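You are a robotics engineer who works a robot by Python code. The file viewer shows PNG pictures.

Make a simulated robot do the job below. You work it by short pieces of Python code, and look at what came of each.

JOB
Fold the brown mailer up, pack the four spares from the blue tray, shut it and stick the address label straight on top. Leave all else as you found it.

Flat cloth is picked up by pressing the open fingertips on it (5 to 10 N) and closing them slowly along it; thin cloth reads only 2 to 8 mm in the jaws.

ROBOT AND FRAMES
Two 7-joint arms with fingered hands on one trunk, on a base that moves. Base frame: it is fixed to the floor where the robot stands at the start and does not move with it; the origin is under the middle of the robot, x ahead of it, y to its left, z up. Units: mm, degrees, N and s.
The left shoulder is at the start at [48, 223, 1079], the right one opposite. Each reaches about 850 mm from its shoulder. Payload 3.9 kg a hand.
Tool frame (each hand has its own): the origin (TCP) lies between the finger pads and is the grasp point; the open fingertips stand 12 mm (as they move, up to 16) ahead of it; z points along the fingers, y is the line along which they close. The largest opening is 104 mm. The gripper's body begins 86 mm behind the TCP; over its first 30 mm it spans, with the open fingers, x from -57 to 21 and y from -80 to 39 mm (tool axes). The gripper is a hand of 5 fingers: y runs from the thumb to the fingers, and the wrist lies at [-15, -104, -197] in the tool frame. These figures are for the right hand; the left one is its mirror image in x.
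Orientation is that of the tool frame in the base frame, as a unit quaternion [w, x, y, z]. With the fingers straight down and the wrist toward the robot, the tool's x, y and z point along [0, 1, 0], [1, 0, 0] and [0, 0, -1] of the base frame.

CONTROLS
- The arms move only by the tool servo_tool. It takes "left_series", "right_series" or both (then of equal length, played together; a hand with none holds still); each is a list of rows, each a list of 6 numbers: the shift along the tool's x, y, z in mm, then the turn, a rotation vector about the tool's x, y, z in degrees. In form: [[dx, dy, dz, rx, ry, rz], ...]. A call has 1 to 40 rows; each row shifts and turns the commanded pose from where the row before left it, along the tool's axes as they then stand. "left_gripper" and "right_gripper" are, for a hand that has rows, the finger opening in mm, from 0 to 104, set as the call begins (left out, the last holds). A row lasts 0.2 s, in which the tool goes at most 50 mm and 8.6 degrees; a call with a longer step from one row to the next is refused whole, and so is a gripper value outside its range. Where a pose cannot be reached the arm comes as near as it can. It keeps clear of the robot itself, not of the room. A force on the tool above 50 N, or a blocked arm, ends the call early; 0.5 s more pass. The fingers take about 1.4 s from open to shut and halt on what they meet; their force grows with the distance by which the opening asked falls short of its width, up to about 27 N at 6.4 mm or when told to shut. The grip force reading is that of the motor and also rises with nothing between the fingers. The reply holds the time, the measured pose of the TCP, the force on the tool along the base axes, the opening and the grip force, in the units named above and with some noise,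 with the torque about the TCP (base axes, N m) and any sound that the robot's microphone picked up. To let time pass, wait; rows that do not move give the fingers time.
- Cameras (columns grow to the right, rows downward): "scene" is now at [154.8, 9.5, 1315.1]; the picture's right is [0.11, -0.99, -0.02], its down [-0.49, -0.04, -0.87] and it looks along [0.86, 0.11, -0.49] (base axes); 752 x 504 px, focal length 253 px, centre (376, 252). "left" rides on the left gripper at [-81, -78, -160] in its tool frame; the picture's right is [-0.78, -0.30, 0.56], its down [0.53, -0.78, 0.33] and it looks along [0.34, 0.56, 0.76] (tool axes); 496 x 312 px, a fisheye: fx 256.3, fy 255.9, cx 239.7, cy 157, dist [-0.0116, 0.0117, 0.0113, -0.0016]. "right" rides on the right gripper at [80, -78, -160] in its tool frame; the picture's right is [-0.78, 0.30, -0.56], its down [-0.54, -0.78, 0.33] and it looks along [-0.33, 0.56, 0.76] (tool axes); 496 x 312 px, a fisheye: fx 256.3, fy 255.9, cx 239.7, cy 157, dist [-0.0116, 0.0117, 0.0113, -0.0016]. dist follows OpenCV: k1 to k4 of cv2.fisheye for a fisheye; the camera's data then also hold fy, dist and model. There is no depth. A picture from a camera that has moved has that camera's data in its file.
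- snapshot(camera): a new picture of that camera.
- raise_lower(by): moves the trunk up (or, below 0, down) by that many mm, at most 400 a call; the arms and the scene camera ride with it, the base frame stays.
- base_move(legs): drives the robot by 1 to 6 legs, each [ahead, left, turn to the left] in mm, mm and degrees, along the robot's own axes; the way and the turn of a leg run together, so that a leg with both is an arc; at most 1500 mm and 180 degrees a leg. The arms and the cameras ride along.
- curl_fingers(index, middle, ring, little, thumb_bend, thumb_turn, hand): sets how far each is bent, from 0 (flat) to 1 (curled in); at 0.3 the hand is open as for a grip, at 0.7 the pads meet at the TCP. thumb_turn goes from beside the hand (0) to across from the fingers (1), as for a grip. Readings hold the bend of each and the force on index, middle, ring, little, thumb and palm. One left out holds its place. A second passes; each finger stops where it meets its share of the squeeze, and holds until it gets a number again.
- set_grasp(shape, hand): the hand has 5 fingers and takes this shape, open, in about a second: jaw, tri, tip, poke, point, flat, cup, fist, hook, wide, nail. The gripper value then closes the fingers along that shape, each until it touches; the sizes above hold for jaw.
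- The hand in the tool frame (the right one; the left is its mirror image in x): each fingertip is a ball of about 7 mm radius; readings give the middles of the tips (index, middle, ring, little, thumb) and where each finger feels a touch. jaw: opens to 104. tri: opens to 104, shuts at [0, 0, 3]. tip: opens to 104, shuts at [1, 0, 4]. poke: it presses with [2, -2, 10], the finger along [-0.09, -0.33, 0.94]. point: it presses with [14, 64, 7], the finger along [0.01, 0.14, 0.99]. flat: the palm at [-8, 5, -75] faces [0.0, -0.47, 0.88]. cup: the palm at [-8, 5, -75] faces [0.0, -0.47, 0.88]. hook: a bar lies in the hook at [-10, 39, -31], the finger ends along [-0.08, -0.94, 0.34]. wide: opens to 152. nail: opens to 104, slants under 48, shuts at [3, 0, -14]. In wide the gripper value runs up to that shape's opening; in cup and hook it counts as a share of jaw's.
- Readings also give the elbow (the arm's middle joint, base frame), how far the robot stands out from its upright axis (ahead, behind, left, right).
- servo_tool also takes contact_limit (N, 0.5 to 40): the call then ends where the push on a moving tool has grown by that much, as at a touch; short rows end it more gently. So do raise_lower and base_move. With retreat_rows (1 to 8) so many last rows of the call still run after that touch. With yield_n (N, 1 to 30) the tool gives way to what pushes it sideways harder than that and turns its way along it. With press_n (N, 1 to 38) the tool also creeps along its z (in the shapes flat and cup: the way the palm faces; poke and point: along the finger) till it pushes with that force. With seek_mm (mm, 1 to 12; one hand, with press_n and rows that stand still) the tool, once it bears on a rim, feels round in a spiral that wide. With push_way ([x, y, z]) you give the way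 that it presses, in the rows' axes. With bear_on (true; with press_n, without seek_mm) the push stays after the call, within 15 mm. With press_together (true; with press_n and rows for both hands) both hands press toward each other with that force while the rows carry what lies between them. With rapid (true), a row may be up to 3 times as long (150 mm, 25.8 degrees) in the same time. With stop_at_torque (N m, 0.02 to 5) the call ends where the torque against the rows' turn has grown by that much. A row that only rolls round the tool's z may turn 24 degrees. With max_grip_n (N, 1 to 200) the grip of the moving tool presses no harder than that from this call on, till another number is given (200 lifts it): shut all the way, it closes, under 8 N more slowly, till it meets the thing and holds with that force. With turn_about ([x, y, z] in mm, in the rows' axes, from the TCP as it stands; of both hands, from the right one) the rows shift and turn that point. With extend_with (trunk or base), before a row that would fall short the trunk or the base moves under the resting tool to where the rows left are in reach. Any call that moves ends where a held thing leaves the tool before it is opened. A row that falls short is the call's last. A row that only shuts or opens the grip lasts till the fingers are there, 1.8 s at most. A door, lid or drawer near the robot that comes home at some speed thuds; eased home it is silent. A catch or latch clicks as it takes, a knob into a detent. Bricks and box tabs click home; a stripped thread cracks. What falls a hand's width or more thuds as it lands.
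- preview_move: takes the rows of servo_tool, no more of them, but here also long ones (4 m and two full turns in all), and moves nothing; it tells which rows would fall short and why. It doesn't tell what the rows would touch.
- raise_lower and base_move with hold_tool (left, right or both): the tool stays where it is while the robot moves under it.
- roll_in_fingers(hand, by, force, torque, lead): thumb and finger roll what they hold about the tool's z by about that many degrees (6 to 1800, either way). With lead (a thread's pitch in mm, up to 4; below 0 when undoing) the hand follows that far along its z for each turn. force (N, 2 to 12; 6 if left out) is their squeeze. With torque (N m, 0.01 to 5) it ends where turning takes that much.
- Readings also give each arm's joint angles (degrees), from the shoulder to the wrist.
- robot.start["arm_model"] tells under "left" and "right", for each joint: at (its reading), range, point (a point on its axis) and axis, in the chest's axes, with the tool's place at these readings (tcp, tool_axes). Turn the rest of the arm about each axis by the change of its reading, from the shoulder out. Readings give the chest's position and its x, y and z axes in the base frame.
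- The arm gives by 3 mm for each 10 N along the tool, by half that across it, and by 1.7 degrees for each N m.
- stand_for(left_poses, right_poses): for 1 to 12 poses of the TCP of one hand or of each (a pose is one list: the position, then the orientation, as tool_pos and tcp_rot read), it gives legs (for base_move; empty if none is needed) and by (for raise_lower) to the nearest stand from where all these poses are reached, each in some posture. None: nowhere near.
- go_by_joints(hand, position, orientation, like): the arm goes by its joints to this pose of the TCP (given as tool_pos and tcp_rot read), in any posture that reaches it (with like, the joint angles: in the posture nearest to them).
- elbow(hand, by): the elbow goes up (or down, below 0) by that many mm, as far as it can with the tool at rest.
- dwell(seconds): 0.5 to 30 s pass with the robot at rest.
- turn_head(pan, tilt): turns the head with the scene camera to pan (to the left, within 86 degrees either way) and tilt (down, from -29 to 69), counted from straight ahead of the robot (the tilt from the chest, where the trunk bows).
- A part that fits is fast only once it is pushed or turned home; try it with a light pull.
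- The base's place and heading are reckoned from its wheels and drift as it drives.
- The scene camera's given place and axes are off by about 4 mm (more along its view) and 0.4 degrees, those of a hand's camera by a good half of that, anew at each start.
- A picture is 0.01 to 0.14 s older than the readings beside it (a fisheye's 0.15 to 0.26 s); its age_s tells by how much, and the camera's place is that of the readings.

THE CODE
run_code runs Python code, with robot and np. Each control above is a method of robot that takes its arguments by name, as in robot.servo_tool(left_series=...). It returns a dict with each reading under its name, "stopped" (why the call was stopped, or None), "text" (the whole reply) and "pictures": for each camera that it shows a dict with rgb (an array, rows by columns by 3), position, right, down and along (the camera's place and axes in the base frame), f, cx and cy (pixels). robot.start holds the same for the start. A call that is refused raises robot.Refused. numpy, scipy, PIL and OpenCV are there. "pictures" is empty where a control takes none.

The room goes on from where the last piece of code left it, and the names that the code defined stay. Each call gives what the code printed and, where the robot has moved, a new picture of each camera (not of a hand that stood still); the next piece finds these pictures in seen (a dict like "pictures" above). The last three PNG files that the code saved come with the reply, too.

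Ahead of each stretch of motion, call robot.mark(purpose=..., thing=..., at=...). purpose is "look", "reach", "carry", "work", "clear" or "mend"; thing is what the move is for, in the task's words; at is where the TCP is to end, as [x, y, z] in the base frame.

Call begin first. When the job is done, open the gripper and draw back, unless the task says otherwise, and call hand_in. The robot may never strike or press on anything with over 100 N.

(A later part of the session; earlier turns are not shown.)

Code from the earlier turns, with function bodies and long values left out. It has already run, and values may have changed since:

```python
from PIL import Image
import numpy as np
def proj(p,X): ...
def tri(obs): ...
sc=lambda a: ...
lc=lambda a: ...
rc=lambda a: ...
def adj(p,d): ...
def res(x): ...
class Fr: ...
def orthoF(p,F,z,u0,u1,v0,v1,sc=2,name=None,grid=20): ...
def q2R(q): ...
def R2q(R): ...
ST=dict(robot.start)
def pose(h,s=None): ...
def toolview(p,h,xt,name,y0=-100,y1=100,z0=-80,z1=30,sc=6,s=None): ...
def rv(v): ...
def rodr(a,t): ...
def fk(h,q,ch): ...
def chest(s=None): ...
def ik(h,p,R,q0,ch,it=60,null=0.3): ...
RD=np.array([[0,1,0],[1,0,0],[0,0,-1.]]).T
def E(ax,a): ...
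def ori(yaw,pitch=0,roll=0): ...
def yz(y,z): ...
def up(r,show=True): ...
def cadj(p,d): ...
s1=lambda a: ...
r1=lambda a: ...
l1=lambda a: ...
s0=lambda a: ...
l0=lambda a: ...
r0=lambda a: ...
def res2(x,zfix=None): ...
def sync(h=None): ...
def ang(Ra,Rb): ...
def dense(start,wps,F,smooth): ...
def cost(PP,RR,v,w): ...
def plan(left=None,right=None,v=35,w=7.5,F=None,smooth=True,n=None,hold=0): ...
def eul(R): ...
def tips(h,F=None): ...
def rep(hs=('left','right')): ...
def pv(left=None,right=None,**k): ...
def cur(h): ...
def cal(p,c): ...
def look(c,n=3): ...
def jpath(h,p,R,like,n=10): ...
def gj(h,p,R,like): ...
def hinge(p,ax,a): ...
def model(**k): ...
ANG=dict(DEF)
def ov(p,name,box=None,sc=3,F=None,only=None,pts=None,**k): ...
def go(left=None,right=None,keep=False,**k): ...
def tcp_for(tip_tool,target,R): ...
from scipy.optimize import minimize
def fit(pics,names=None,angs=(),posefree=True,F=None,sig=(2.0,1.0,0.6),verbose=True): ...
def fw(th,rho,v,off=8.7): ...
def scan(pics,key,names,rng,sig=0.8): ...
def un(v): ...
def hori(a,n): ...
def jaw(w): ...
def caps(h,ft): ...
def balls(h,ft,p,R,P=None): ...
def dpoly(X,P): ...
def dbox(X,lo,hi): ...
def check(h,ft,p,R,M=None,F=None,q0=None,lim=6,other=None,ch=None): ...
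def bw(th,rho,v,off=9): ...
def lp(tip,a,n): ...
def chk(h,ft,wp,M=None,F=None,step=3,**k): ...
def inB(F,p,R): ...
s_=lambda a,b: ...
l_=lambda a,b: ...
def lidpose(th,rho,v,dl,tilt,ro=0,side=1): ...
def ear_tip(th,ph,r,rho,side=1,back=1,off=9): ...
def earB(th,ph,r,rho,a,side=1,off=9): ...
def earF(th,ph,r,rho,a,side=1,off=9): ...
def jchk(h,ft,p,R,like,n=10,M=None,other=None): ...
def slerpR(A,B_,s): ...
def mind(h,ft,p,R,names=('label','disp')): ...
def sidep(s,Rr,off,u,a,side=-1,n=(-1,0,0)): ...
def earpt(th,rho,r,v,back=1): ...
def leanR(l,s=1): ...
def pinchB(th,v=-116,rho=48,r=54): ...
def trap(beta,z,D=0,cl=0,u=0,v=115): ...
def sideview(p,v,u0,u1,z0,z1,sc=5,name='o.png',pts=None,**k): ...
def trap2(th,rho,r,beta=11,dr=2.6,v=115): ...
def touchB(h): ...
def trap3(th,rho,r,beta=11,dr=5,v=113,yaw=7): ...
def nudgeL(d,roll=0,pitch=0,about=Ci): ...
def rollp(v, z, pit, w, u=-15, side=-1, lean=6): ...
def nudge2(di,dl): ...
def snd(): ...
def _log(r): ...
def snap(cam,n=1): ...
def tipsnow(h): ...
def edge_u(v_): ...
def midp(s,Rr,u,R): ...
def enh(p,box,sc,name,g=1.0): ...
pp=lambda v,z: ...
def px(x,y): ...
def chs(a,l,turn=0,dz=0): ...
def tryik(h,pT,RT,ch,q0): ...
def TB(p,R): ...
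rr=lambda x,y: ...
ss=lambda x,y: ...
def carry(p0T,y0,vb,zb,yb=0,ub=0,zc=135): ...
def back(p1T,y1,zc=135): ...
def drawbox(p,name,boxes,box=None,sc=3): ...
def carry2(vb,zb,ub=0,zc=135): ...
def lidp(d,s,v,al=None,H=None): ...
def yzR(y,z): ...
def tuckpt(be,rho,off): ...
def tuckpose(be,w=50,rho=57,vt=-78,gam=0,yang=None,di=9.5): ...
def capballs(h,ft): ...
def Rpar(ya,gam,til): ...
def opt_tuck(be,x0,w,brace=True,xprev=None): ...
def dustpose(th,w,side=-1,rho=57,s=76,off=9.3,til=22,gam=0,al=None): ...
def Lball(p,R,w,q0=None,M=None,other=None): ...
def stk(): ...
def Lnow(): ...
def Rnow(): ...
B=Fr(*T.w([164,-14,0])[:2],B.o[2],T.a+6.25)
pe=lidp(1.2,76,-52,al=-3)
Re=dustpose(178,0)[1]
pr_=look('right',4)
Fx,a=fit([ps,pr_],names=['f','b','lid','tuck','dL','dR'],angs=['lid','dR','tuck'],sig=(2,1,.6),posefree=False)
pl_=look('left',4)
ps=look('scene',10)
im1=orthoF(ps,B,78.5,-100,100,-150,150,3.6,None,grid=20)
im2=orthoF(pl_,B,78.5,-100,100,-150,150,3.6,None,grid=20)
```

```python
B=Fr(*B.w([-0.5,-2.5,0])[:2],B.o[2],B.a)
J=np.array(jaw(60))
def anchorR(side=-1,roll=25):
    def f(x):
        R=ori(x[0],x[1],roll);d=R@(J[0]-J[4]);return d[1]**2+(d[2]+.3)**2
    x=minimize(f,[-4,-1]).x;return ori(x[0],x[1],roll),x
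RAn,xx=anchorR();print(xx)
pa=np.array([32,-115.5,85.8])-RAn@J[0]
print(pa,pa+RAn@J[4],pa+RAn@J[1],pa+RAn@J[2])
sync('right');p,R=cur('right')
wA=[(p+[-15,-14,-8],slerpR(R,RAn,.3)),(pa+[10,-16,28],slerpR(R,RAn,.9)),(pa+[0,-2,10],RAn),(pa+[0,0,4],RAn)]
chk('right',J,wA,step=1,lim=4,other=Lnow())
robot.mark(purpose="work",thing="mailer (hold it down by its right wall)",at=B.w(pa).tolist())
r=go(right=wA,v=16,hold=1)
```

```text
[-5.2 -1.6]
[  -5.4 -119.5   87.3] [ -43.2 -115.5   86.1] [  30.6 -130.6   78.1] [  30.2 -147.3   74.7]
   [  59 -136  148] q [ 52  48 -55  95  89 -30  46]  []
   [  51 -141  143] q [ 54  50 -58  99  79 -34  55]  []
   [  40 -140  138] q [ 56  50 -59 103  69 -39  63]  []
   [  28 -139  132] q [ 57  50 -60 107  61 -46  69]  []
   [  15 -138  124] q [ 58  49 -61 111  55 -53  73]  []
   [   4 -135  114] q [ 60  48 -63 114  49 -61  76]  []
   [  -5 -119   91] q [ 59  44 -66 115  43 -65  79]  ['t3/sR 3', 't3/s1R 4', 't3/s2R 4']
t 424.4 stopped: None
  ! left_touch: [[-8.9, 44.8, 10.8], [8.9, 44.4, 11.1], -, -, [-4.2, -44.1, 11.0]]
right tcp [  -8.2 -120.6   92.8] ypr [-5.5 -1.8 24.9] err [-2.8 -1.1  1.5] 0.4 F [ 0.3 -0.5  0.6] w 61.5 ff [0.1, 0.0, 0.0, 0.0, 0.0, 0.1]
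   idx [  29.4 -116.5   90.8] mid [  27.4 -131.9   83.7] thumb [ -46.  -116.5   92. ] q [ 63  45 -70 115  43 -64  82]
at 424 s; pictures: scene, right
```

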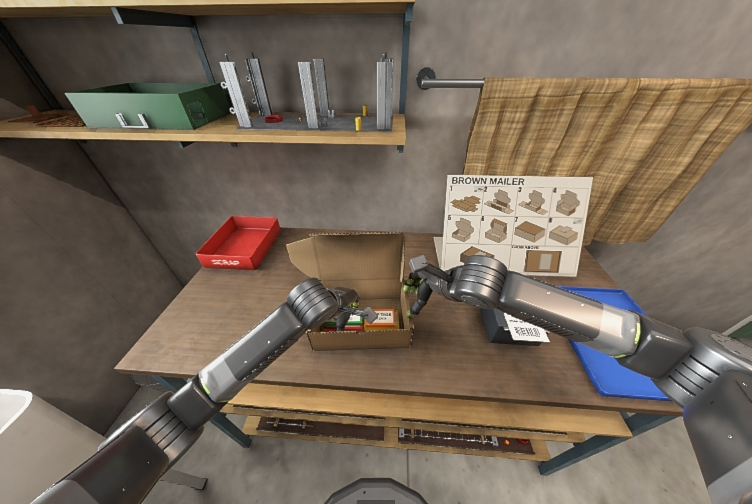

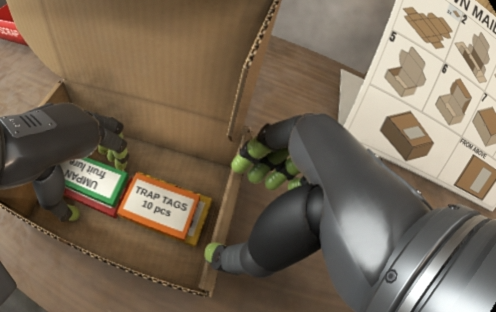

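```python
pw=(RAn.T@[0,0,-1.]).tolist()
r=go(right=[(pa+[0,1,1],RAn)],hold=7,press_n=18,push_way=pw,bear_on=True,keep=True)
print(touchB('right'),touchB('left'),B.R.T@ST['left_wrist_force'],[ (k,ST[k]) for k in r if 'pressing' in k])
```

```text
t 426.2 stopped: None
  ! left_mean force: [3.32, 1.71, 19.17]
  ! left_touch: [[-9.2, 45.2, 11.1], [8.7, 44.9, 11.4], -, -, [-2.9, -44.3, 11.0]]
  ! right_mean force: [0.7, -3.12, 17.35]
  ! right_touch: [[0.5, 39.9, 11.0], -, -, -, [-3.7, -41.7, 10.9]]
right tcp [  -6.5 -119.7   89.9] ypr [-5.5 -1.9 25.4] err [-1.1 -1.2  1.6] 0.5 F [-0.2 -2.1 17.9] w 60.7 ff [4.3, 0.0, 0.1, 0.0, 13.3, 0.0]
   idx [  31.  -115.6   87.9] mid [  29.  -130.9   80.7] thumb [ -44.6 -114.9   88.1] q [ 62  45 -70 115  43 -63  82]
[[33.4, -117.8, 79.0], None, None, None, [-48.3, -115.0, 79.7]] [[34.0, 11.5, 1.1], [38.9, 28.7, 0.8], None, None, [-49.8, 43.7, 1.6]] [ 3.5  0.1 18.4] [('left_still pressing with', 20), ('right_still pressing with', 18)]
at 426 s; pictures: scene, right
```

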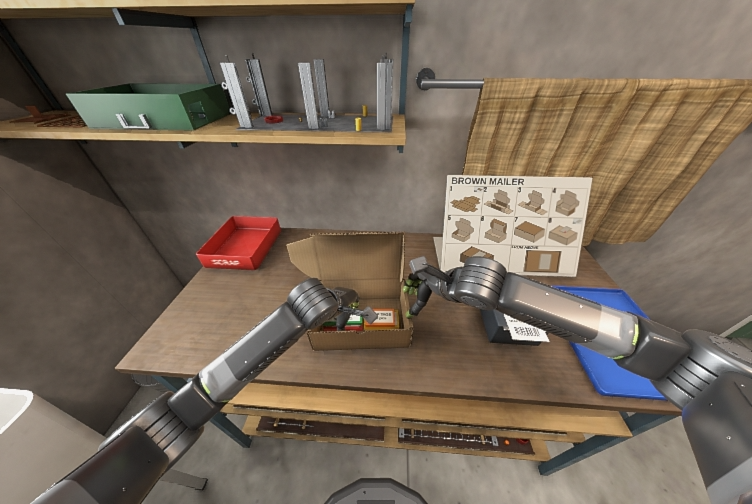

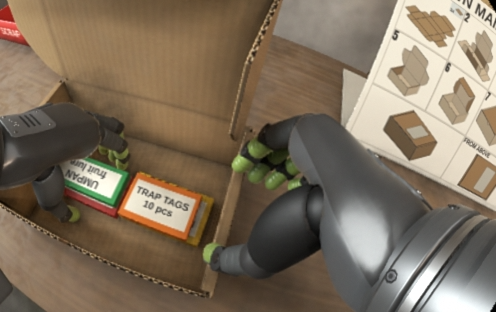

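```python
ps=look('scene',4);pr_=look('right',4)
Fx,a=fit([ps,pr_],names=['f','b','lid','tuck','dL','dR'],angs=['lid','dL','dR'],sig=(1.5,1,.6),posefree=False);ANG.update(a)
sync('left');p,R=cur('left')
De=dustpose(-8,60,side=1,gam=-6,rho=96,off=20,s=70);D0=dustpose(-8,60,side=1,gam=-6,rho=59,off=19,s=68)
wL=[(p+[-3,3,60],R),(p+[-14,22,120],slerpR(R,De[1],.08)),(np.array([0,165,160.]),slerpR(R,De[1],.5)),(np.array([60,228,160.]),slerpR(R,De[1],.85)),De]
chk('left',jaw(70),wL+[D0],step=2,lim=8,other=Rnow())
pv(left=wL+[D0],v=30);
```

```text
fit: T [163.8 -16.5   0. ] angle 6.25 {'lid': np.float64(2.2), 'dL': np.float64(-6.9), 'dR': np.float64(94.2)}
   [-10  37  80] q [ 47  26 -49 112  29 -90  42]  []
   [-20  61 136] q [ 54  35 -48 118  44 -88  49]  []
   [-12 116 155] q [ 48  49 -38 116  61 -72  46]  []
   [  4 174 160] q [ 39  57 -30 108  81 -59  34]  []
   [ 40 220 160] q [ 35  54 -22  91 100 -58  18]  []
   [ 96 224 157] q [ 42  43 -19  72 103 -63  11]  []
   [152 194 147] q [ 50  31 -18  53 101 -65   4]  []
   [146 161 145] q [ 47  29 -17  60  97 -63   9]  ['t3/dL 5']
[17] every row is in reach
left fingertips at the last pose, as now bent (base frame): [[838.0, 240.0, 954.0], [840.0, 247.0, 939.0], [838.0, 255.0, 925.0], [836.0, 275.0, 917.0], [756.0, 233.0, 952.0]]
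at 426 s; pictures: scene
```

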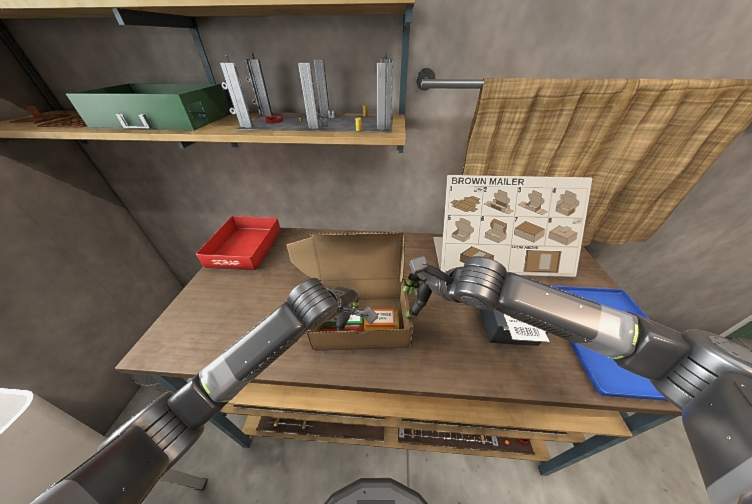

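```python
robot.mark(purpose="reach",thing="left dust flap of the mailer's lid",at=B.w(D0[0]).tolist())
r=go(left=wL,v=30,hold=1)
ps=look('scene',4);pl_=look('left',4);pr_=look('right',4)
Fx,a=fit([ps,pr_,pl_],names=['f','b','lid','tuck','dL','dR'],angs=['lid','dL'],sig=(1.5,1,.6))
ov(ps,'a.png',(250,170,490,380),4.5,only=['f','b','lid','tuck','dL','dR','sL'])
ov(pl_,'b.png',None,2.2,only=['lid','tuck','dL','sL'])
```

```text
t 427.1 stopped: stopped in row 3 (left hand): the held thing left the tool; the commanded pose is now the measured one
  ! right_touch: [[1.3, 40.6, 10.8], -, -, -, [-4.9, -43.5, 11.0]]
left tcp [-9.6 35.8 27.9] ypr [-17.1  -1.5   0.3] err [-162.  -161.8 -119.5] 69.2 F [-1.1 -1.   0.1] w 71.9 ff [0.0, 0.0, 0.0, 0.1, 0.0, 0.0]
   idx [30.3 17.2 22.4] mid [34.2 33.9 23.1] thumb [-51.9  48.3  26.3] q [ 38  22 -45 109  22 -87  36]
fit: T [161.8 -15.6   0. ] angle 6.16 {'lid': np.float64(1.6), 'dL': np.float64(-6.2)}
at 427 s; pictures: scene, left, a.png, b.png
```

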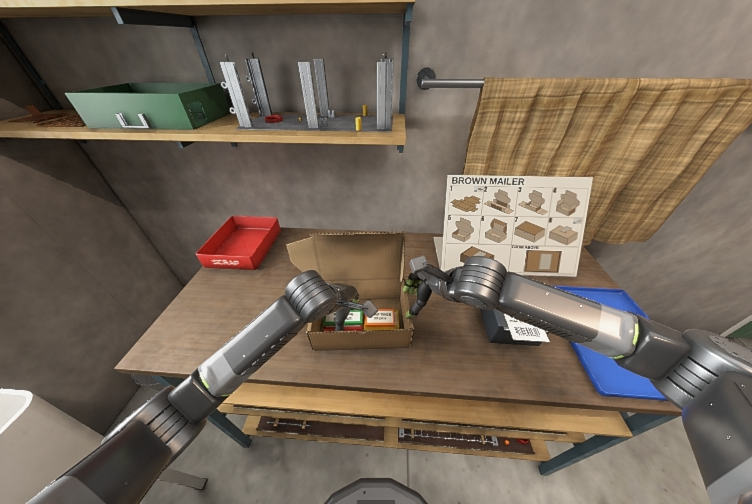

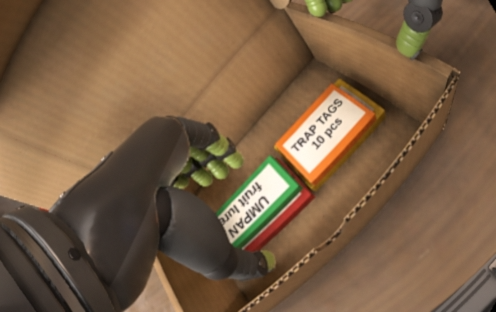

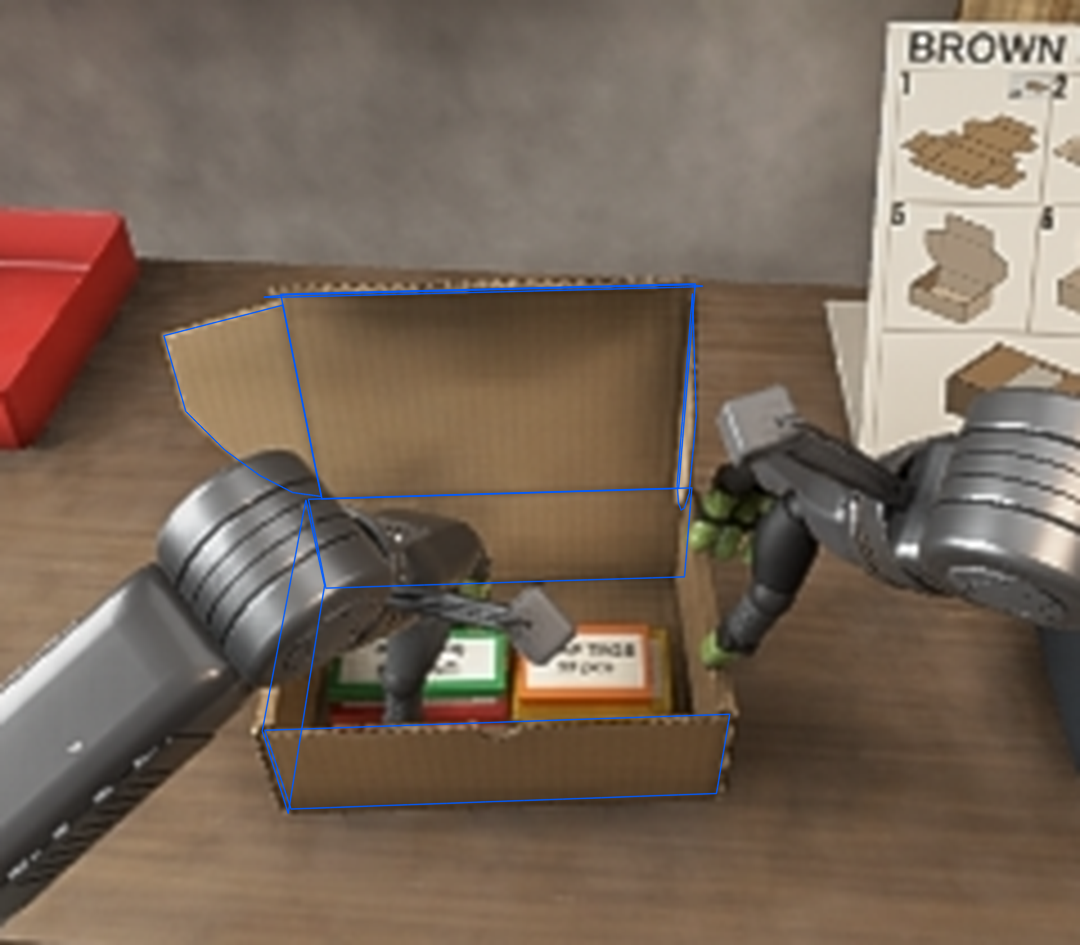

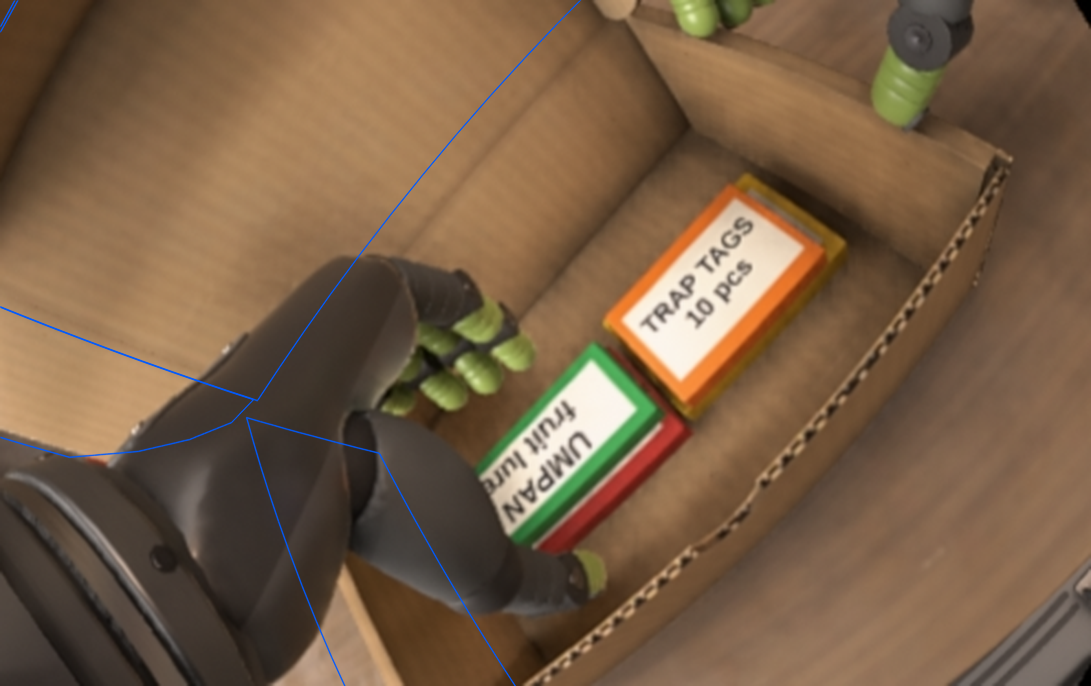

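```python
r=go(left=wL,v=30,hold=1,lg=66)
ps=look('scene',4);pl_=look('left',4);pr_=look('right',4)
Fx,a=fit([ps,pr_,pl_],names=['f','b','lid','tuck','dL','dR'],angs=['lid','dL'],sig=(1.5,1,.6))
ov(ps,'a.png',(250,170,490,380),4.5,only=['f','b','lid','tuck','dL','dR','sL'])
ov(pl_,'b.png',None,2.2,only=['lid','tuck','dL','sL'])
```

```text
t 431.5 stopped: None
  ! right_touch: [[0.9, 40.3, 10.5], -, -, -, [-4.7, -41.0, 11.1]]
left tcp [155.2 198.9 145.5] ypr [ -6.3   0.3 -67.9] err [ 2.8  1.3 -1.9] 0.2 F [ 0.4 -0.7 -0.4] w 67.1 ff [0.0, 0.1, 0.1, 0.1, 0.0, 0.0]
   idx [194.8 188.6 149.9] mid [195.4 195.5 133.8] thumb [114.3 200.6 143.9] q [ 49  23   2  53  82 -75   4]
fit: T [167.  -14.9   0. ] angle 6.18 {'lid': np.float64(0.2), 'dL': np.float64(-4.0)}
at 432 s; pictures: scene, left, a.png, b.png
```

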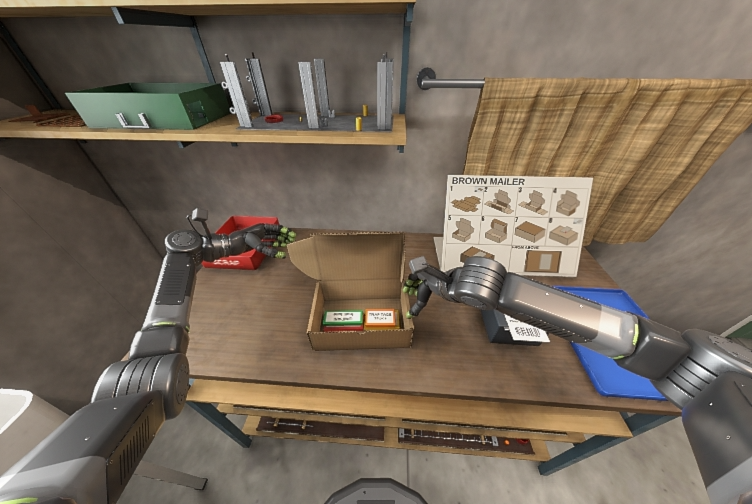

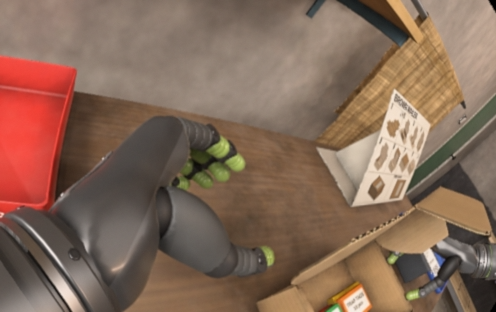

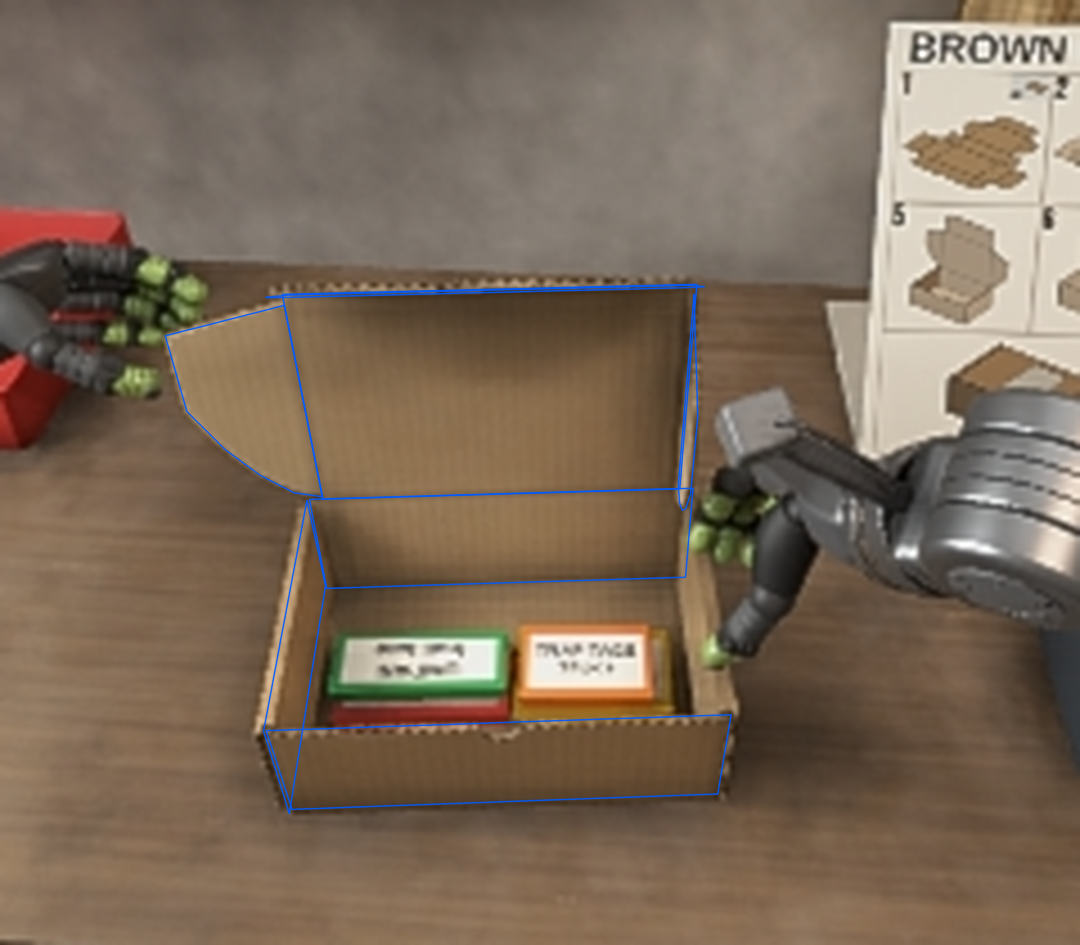

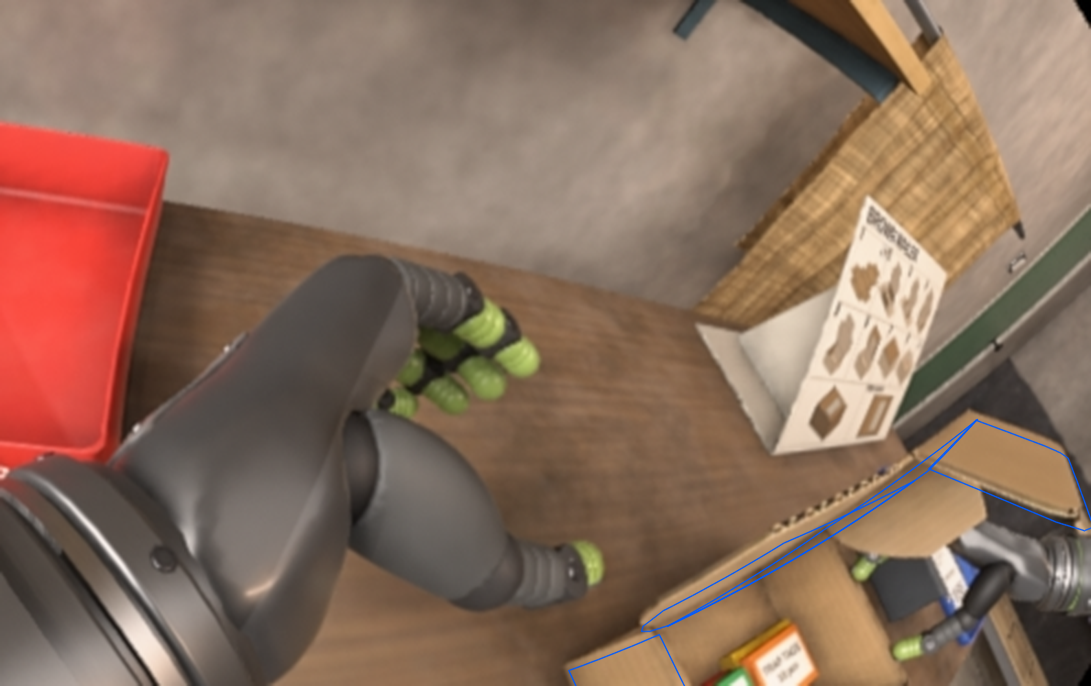

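```python
B=Fr(*B.w([1.5,0.8,0])[:2],B.o[2],B.a);ANG.update(lid=0)
dl=lambda th,w=60,**k:dustpose(th,w,side=1,**k)
robot.mark(purpose="work",thing="left dust flap of the mailer's lid",at=B.w(dl(150)[0]).tolist())
r=go(left=[dl(-8,gam=-6,rho=59,off=19,s=66)],v=14,lg=60,contact_limit=5)
if not r['stopped']:
    r=go(left=[dl(5,gam=-6,rho=59,s=66,al=0),dl(25,gam=-4,rho=58,s=65,al=4),dl(48,gam=-2,rho=58,s=64,al=5),dl(72,rho=57,s=66,al=3),dl(95,rho=56,s=70,al=1),dl(120,rho=55,s=74,al=-2)],v=11,keep=True)
print(touchB('left'),touchB('right'))
ps=look('scene',4);pl_=look('left',4);pr_=look('right',4);ANG.update(dL=120)
Fx,a=fit([ps,pr_,pl_],names=['f','b','lid','tuck','dL','dR'],angs=['lid','dL'],sig=(1.5,1,.6))
ov(ps,'a.png',(250,170,490,380),4.5,F=Fx,only=['f','b','lid','tuck','dL','dR','sL'],**a)
```

```text
t 433.4 stopped: None
  ! right_touch: [[2.1, 41.2, 10.7], [-7.5, 37.3, 11.9], -, -, [-5.9, -40.7, 11.1]]
left tcp [148.2 159.3 143.2] ypr [ -6.3   0.3 -67.9] err [-0.5 -1.7  0.8] 0.2 F [-1.4  0.4 -0.3] w 60.3 ff [0.0, 0.1, 0.1, 0.1, 0.1, 0.0]
   idx [183.  149.2 147.3] mid [184.8 156.  131.2] thumb [110.8 159.9 142.1] q [ 46  20   1  60  80 -72   8]
t 436.7 stopped: None
  ! left_touch: [-, -, -, -, [-1.2, -36.1, 8.6]]
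  ! right_touch: [[2.0, 39.8, 11.2], [-6.8, 35.7, 12.6], -, -, [-6.1, -40.4, 10.9]]
left tcp [ 63.7  88.7 154.3] ypr [ -0.6   0.5 -68. ] err [-4.8 -1.1  0.6] 0.2 F [-0.8  0.7  0. ] w 59.4 ff [0.1, 0.0, 0.0, 0.0, 1.3, 0.1]
   idx [ 99.3  82.2 158.4] mid [100.4  89.2 142.4] thumb [ 24.8  85.5 152.4] q [ 27  17  -1  96  68 -65  33]
[None, None, None, None, [27.6, 80.3, 152.1]] [[29.1, -113.4, 78.1], [24.2, -120.4, 73.2], None, None, [-51.5, -114.4, 77.6]]
fit: T [164.4 -14.3   0. ] angle 6.79 {'lid': np.float64(-1.3), 'dL': np.float64(115.9)}
at 437 s; pictures: scene, left, a.png
```

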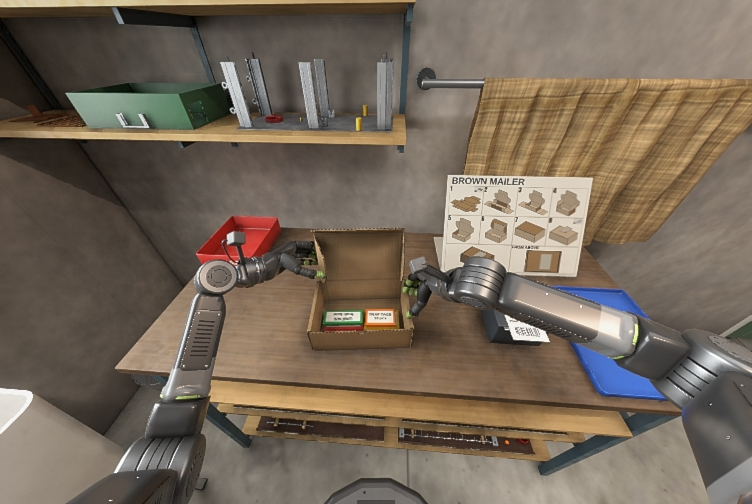

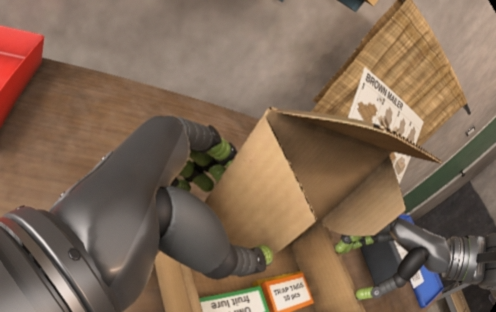

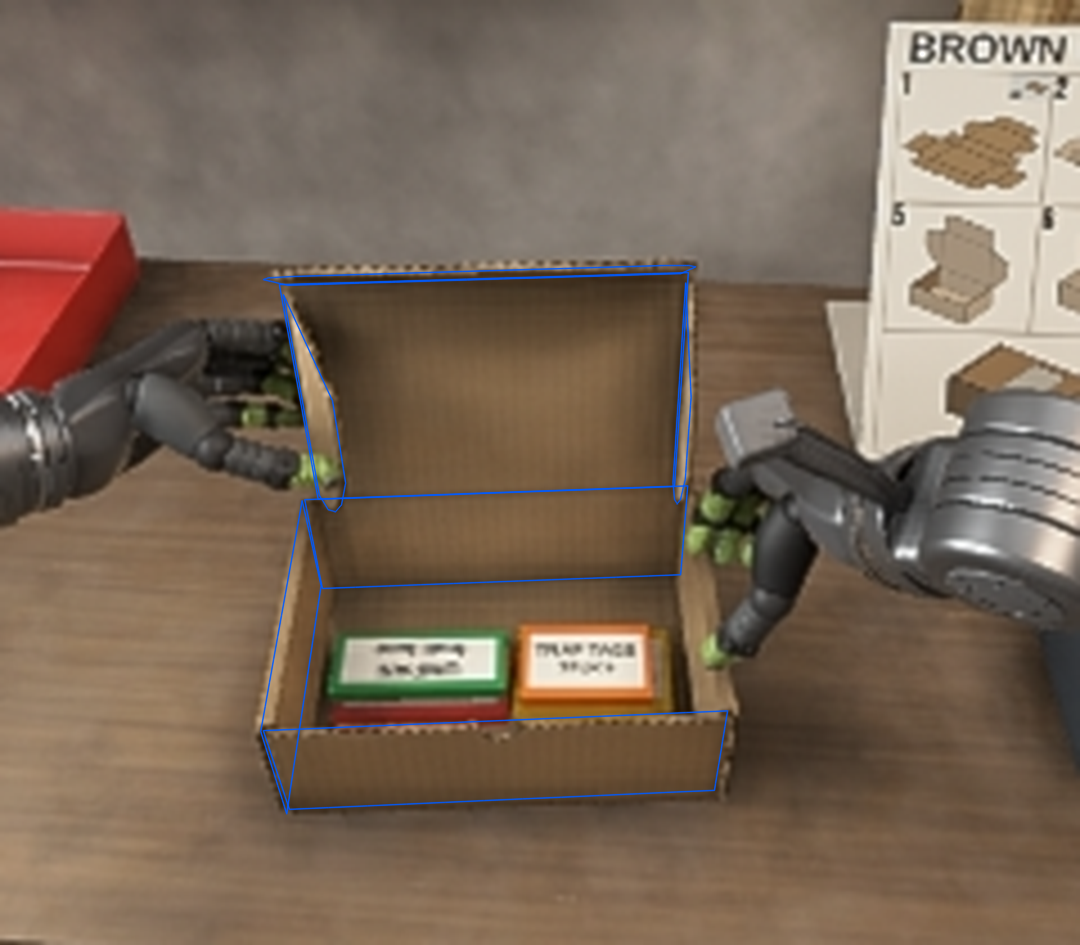

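```python
off=np.array([3,0,0.])
w_=[dl(135,46,rho=55,s=76,al=-3),dl(148,36,rho=55,s=76,al=-3)]
r=go(left=[(p+off,R) for p,R in w_],v=9,lg=36,keep=True,quiet=True)
peL=lidp(1.2,76,52,al=-3)+off;ReL=dl(178,0)[1]
r=go(left=[(peL,ReL)],v=5,lg=0,max_grip_n=12,keep=True,hold=8)
print(touchB('left'))
w_=[dl(150,36,rho=55,s=76,al=-3),dl(125,56,rho=55,s=75,al=-2),dl(100,60,rho=56,s=74,al=0),dl(78,60,rho=57,s=74,al=0)]
r=go(left=[(p+off,R) for p,R in w_],v=10,lg=60,keep=True,max_grip_n=200)
print(touchB('left'),touchB('right'))
ps=look('scene',6);pl_=look('left',4);pr_=look('right',4);ANG.update(dL=92)
Fx,a=fit([ps,pr_,pl_],names=['f','b','lid','tuck','dL','dR'],angs=['lid','dL','dR','tuck'],sig=(1.5,1,.6))
ov(ps,'a.png',(280,200,450,370),6,F=Fx,only=['f','tuck','dL','dR'],**a)
ov(pl_,'b.png',None,2.2,F=Fx,only=['lid','tuck','dL','sL'],**a)
ov(pr_,'c.png',None,2.2,F=Fx,only=['lid','tuck','dR','dL'],**a)
```

```text
t 440.9 stopped: None
  ! left_mean force: [-0.37, 0.64, -0.38]
  ! left_touch: [[-5.9, 6.4, 3.2], -, [27.1, 4.1, 0.3], -, [0.0, -4.4, 2.7]]
  ! right_mean force: [-2.24, -1.49, 17.89]
  ! right_touch: [[0.2, 40.1, 11.2], -, -, -, [-4.7, -40.8, 11.1]]
left tcp [ 82.4  50.  154.7] ypr [ -0.1   0.1 -68.1] err [-3.5 -2.   1.8] 0.1 F [0.8 0.4 0.3] w 13.6 ff [2.2, 0.1, 1.1, 0.0, 2.9, 0.0]
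   idx [ 94.2  44.8 159.5] mid [ 94.5  52.2 143.1] thumb [ 71.   48.5 154.3] q [ 30  14  -5  93  63 -63  35]
[[88.8, 44.8, 159.0], None, [86.5, 59.9, 129.4], None, [78.0, 47.5, 153.7]]
t 443.1 stopped: None
  ! right_touch: [[2.6, 40.4, 11.3], -, -, -, [-4.7, -41.2, 11.0]]
left tcp [ 65.9 127.8 155.3] ypr [  0.1  -0.  -68.1] err [-1.4 -2.3  3.4] 0.1 F [-0.4 -0.3  0. ] w 60.2 ff [0.0, 0.1, 0.1, 0.0, 0.0, 0.1]
   idx [101.5 122.4 159. ] mid [102.4 128.4 143.3] thumb [ 28.  124.6 153.6] q [ 26  21   2  94  73 -67  30]
None [[30.4, -113.4, 78.5], None, None, None, [-51.6, -113.5, 78.3]]
fit: T [163.8 -15.2   0. ] angle 6.39 {'lid': np.float64(-2.0), 'dL': np.float64(92.1), 'dR': np.float64(93.0), 'tuck': np.float64(60.1)}
at 443 s; pictures: scene, left, a.png, b.png, c.png
```

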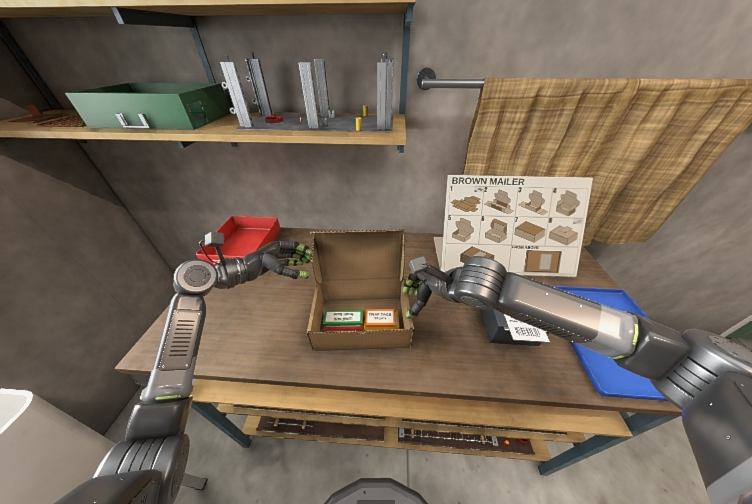

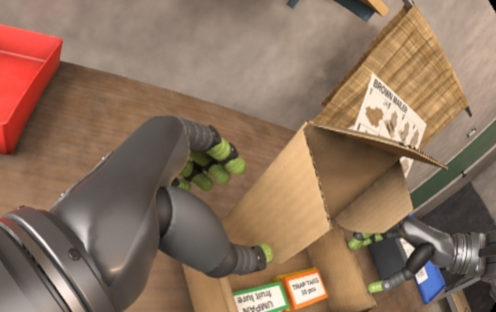

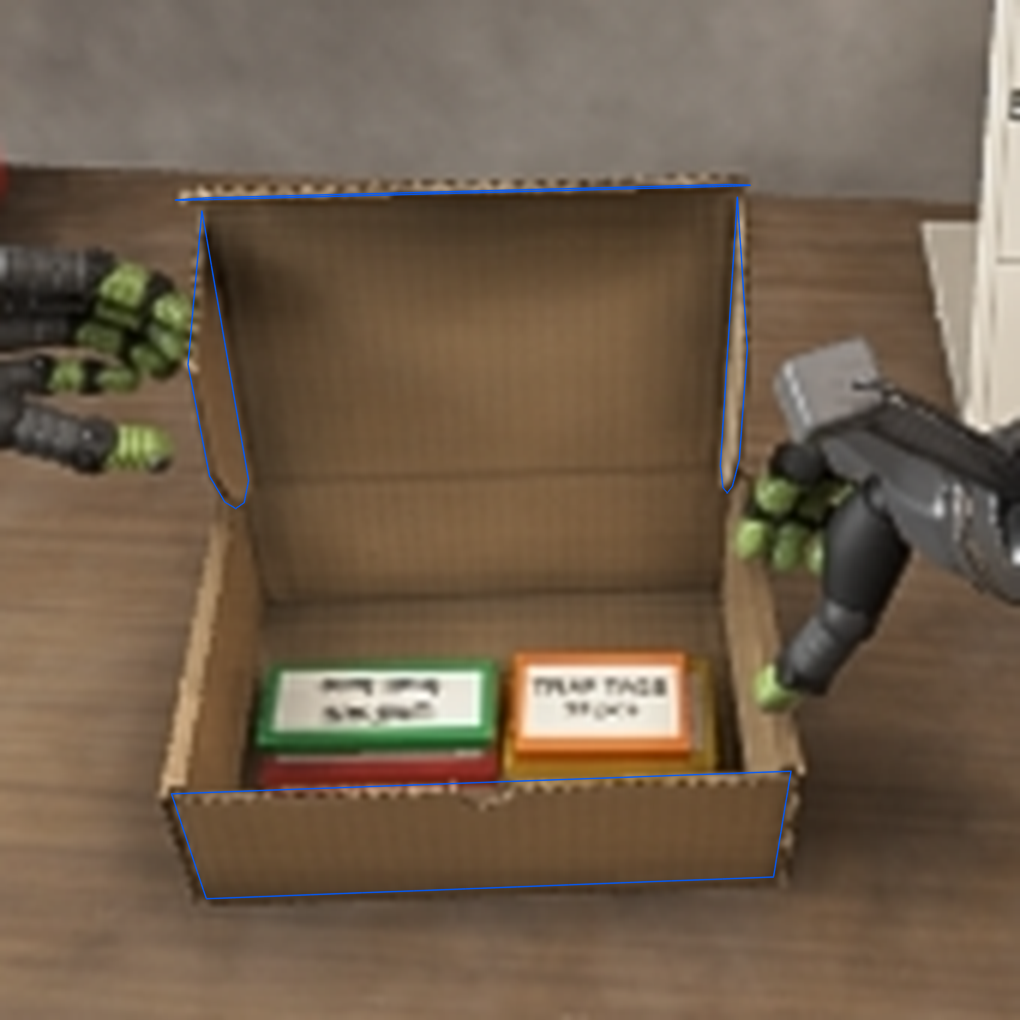

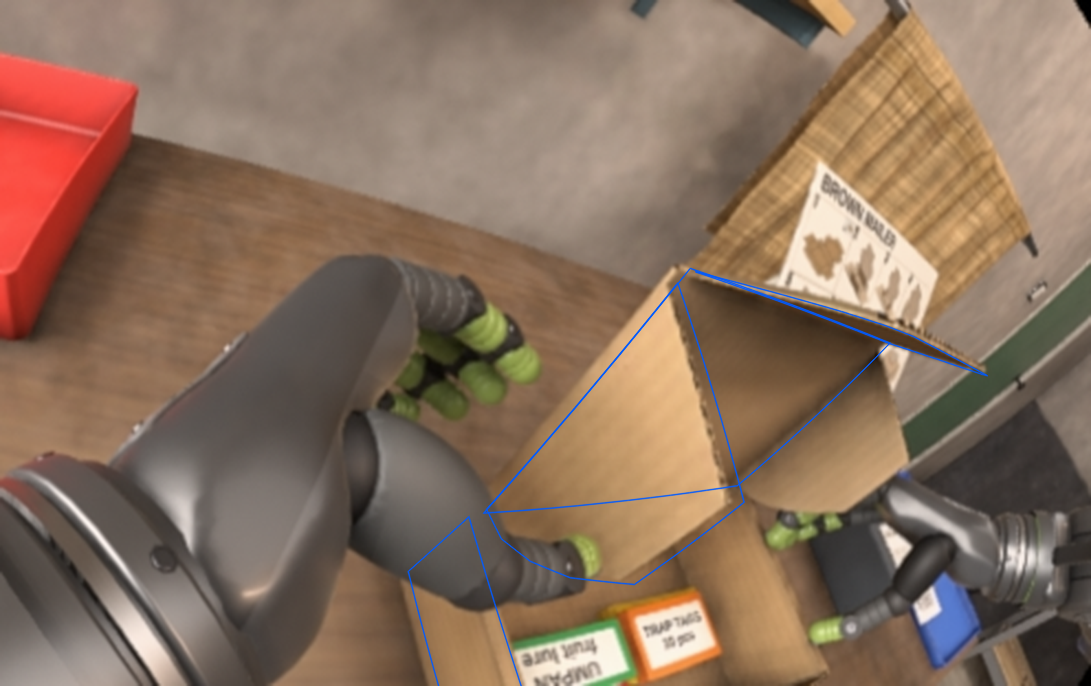

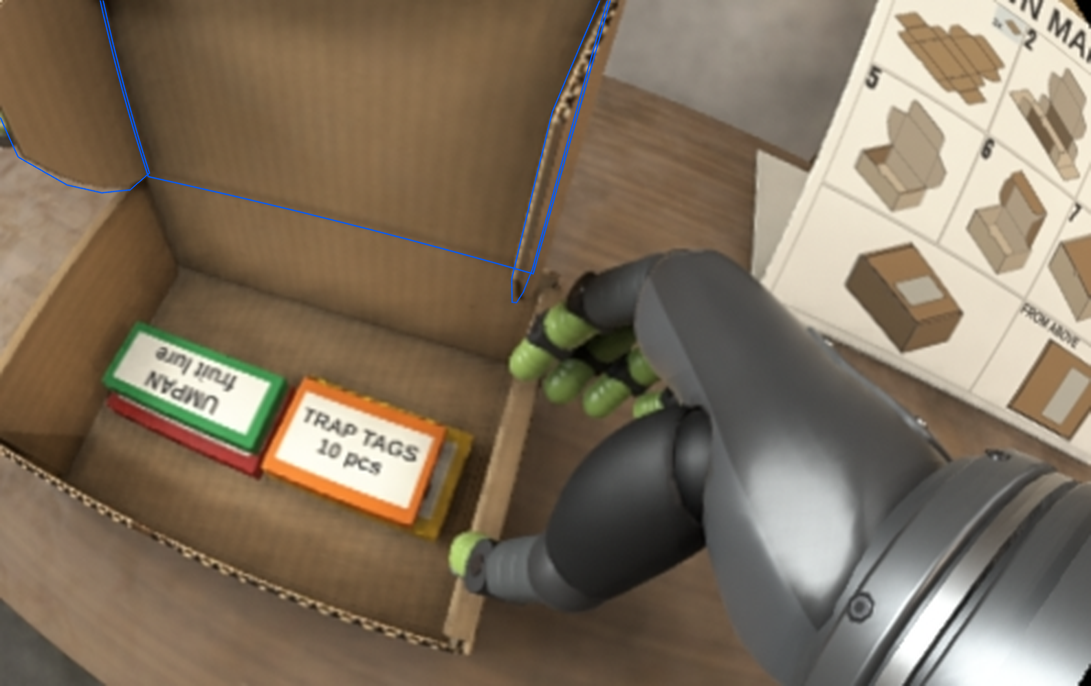

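```python
ANG.update(dL=91,dR=93,lid=-1,tuck=58)
print(tips('right'))
from scipy.optimize import brentq
def Lj(w): return np.array(jaw(w))*[-1,1,1]
def lidM(al,be): 
    a=dict(ANG);a.update(b=88,lid=al+2,tuck=be);return model(**a)
HH=(76+78*np.cos(np.radians(88)),77.)
def fdist(p,R,w,al):
    N,X,r=capballs('left',np.array(jaw(w)));P=p+X@R.T;m=np.array([n[0] in 'imrl' for n in N])
    d=dpoly(P[m],lidM(al,58)['lid'])-r[m]-2.3;i=d.argmin()
    Hh=lidp(0,0,0,al,HH);es=lidp(0,1,0,al,HH)-Hh;return d[i],N[m][i],(P[m][i]-Hh)@es
def closepose(al,be,rho,w,roll=-22,v=20,yaw=0):
    d,s=tuckpt(be,rho,9.3);Pt=lidp(d,s,v,al,HH);Hh=lidp(0,0,0,al,HH);ed=lidp(1,0,0,al,HH)-Hh
    def mk(pt): R=E('z',yaw)@E('y',-pt)@E('x',roll)@RD;return Pt-R@Lj(w)[4],R
    def g(pt):
        p,R=mk(pt);return max((p+Lj(w)[:4]@R.T-Hh)@ed)+8.7
    pt=brentq(g,al-80,al-(s-150)*0+ -np.degrees(np.arctan2(s-150,d+9))*0 if False else al-2)
    return (*mk(pt),pt)
qs=ST['left_joint angles'];CP=[]
for al,be,rho in[(35,60,55),(38,75,55),(42,90,54),(46,103,51),(51,113,48),(60,114,43),(69,112,38)]:
    try:
        p,R,pt=closepose(al,be,rho,56);CP.append((p,R));print(al,be,'pitch %.0f'%pt,fdist(p,R,56,al))
        qs,_=check('left',jaw(56),p,R,lidM(al,be),q0=qs,other=Rnow(),lim=3)
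    except Exception as e: print(al,be,e)
```

```text
[[  27.2 -112.9   86.7]
 [  25.3 -128.8   79.2]
 [  25.2 -144.9   76. ]
 [  25.9 -164.5   79.7]
 [ -48.  -113.1   87.1]]
35 60 pitch -3 (np.float64(-0.23010387676894606), np.str_('r3T'), np.float64(134.78421280514408))
   [-27  21 205] q [ 59  28 -43 119  47 -98  72]  ['r3/lid 1', 't3/tuck 1']
38 75 pitch 9 (np.float64(-0.2323126893116667), np.str_('r3T'), np.float64(131.77016955933496))
   [-33  21 190] q [ 58  36 -53 128  34 -87  78]  ['r3/lid 1', 't3/tuck 1']
42 90 pitch 18 (np.float64(-0.23511899032079864), np.str_('r3T'), np.float64(123.00603644494888))
   [-35  21 173] q [ 54  38 -59 132  20 -81  81]  ['r3/lid 1', 't3/tuck 1']
46 103 pitch 19 (np.float64(-0.23775419513799267), np.str_('r3T'), np.float64(107.71287331397244))
   [-30  21 156] q [ 52  39 -60 131  17 -78  82]  ['r3/lid 1', 't3/tuck 1']
51 113 pitch 19 (np.float64(-0.24078812303476926), np.str_('r3T'), np.float64(94.48172428954904))
   [-27  21 141] q [ 50  39 -61 130  15 -76  82]  ['r3/lid 1', 't3/tuck 1']
60 114 pitch 22 (np.float64(-0.2454529167906001), np.str_('r3T'), np.float64(90.32182564233702))
   [-32  21 126] q [ 46  39 -62 131   7 -74  82]  ['r3/lid 1', 't3/tuck 1']
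69 112 pitch 26 (np.float64(-0.248998508886765), np.str_('r3T'), np.float64(89.61380350980765))
   [-39  21 111] q [ 40  40 -62 131  -3 -70  83]  ['r3/lid 1', 't3/tuck 1']
at 443 s; pictures: none, as the robot has not moved
```

```python
ROLL=-10;VV=25
def pushpose(al,s,pt,w,gap=0,v=VV,roll=ROLL):
    R=E('y',-pt)@E('x',roll)@RD;Hh=lidp(0,0,0,al,HH);ed=lidp(1,0,0,al,HH)-Hh
    p=lidp(-9,s,v,al,HH)-R@Lj(w)[1];p=p-ed*(max((p+Lj(w)[:4]@R.T-Hh)@ed)+8.7+gap);return p,R
P1c=[pushpose(-4,133,-3,100,gap=9),pushpose(4,134,-4,100),pushpose(20,135,-6,100),pushpose(35,135,-7,100)]
sync('left');p,R=cur('left')
wE=[(p+[-8,14,22],slerpR(R,P1c[0][1],.3)),(P1c[0][0]+[4,112,-6],slerpR(R,P1c[0][1],.75)),(P1c[0][0]+[1,60,0],P1c[0][1]),P1c[0]]
chk('left',jaw(100),wE,M=lidM(-4,58),step=1,lim=6,other=Rnow())
qs=[59,28,-43,119,47,-98,72]
for al,(p,R) in zip((-4,4,20,35),P1c): qs,_=check('left',jaw(100),p,R,lidM(al,58),q0=qs,other=Rnow(),lim=6)
CP=[];CA=[(35,60,55),(38,75,55),(42,90,54),(46,103,51),(51,113,48),(60,114,43),(69,112,38)]
for al,be,rho in CA:
    p,R,pt=closepose(al,be,rho,56,roll=ROLL,v=VV);CP.append((p,R));print(al,be,'pitch %.0f'%pt,fdist(p,R,56,al))
    qs,_=check('left',jaw(56),p,R,lidM(al,be),q0=qs,other=Rnow(),lim=3)
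pv(left=wE+P1c[1:]+CP,v=25);
```

```text
[ 62 136 164] q [ 29  27  -3  97  71 -67  35]  []
   [ 59 141 173] q [ 33  33  -8 100  69 -69  40]  []
   [ 57 141 183] q [ 38  37 -15 102  66 -70  44]  []
   [ 57 139 193] q [ 45  41 -23 103  64 -73  48]  []
   [ 56 134 204] q [ 53  43 -32 104  63 -76  52]  []
   [ 55 128 211] q [ 62  44 -42 104  62 -79  55]  []
   [ 54 110 215] q [ 71  42 -53 103  60 -82  59]  []
   [ 52  80 217] q [ 81  37 -65 102  59 -85  64]  []
   [ 52  48 217] q [ 87  34 -72 100  60 -84  69]  []
   [ 51  15 217] q [ 91  29 -77  98  61 -82  73]  []
   [ 51  15 217] q [ 79  25 -61  98  52 -92  66]  []
   [ 22  15 221] q [ 86  29 -70 104  59 -90  74]  ['m3/lid 1', 'l3/tuck 1']
   [-15  15 219] q [ 92  32 -77 110  65 -87  82]  ['m3/lid 1']
   [-47  15 205] q [ 95  34 -83 117  67 -85  89]  ['m3/lid 1']
35 60 pitch -6 (np.float64(-0.23010387676948607), np.str_('m3T'), np.float64(136.75070331084675))
   [-27  25 203] q [ 97  36 -86 114  66 -81  86]  ['m3/lid 1', 't3/tuck 1']
38 75 pitch 7 (np.float64(-0.23231268931166316), np.str_('m3T'), np.float64(134.20372378040443))
   [-33  25 189] q [ 94  37 -90 125  47 -82  96]  ['m3/lid 1', 't3/tuck 1']
42 90 pitch 17 (np.float64(-0.23511899032084838), np.str_('m3T'), np.float64(125.81206002360108))
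   [-34  25 172] q [ 88  37 -92 130  30 -85 100]  ['m3/lid 1', 't3/tuck 1']
46 103 pitch 17 (np.float64(-0.23775419513798912), np.str_('m3T'), np.float64(110.24871998171388))
   [-30  25 155] q [ 83  37 -90 129  26 -85  98]  ['m3/lid 1', 't3/tuck 1']
51 113 pitch 16 (np.float64(-0.24078812303492914), np.str_('m3T'), np.float64(96.69592536613371))
   [-26  25 140] q [ 79  37 -88 128  24 -85  96]  ['m3/lid 1', 't3/tuck 1']
60 114 pitch 20 (np.float64(-0.2454529167911188), np.str_('m3T'), np.float64(92.29176148397204))
   [-32  25 125] q [ 73  37 -88 129  15 -86  96]  ['m3/lid 1', 't3/tuck 1']
69 112 pitch 24 (np.float64(-0.24899850888679698), np.str_('m3T'), np.float64(91.43139456236929))
   [-38  25 109] q [ 65  37 -86 130   4 -87  94]  ['m3/lid 1', 't3/tuck 1']
[22] every row is in reach
left fingertips at the last pose, as now bent (base frame): [[681.0, 70.0, 942.0], [679.0, 87.0, 940.0], [676.0, 104.0, 941.0], [670.0, 120.0, 950.0], [613.0, 61.0, 912.0]]
at 443 s; pictures: scene
```

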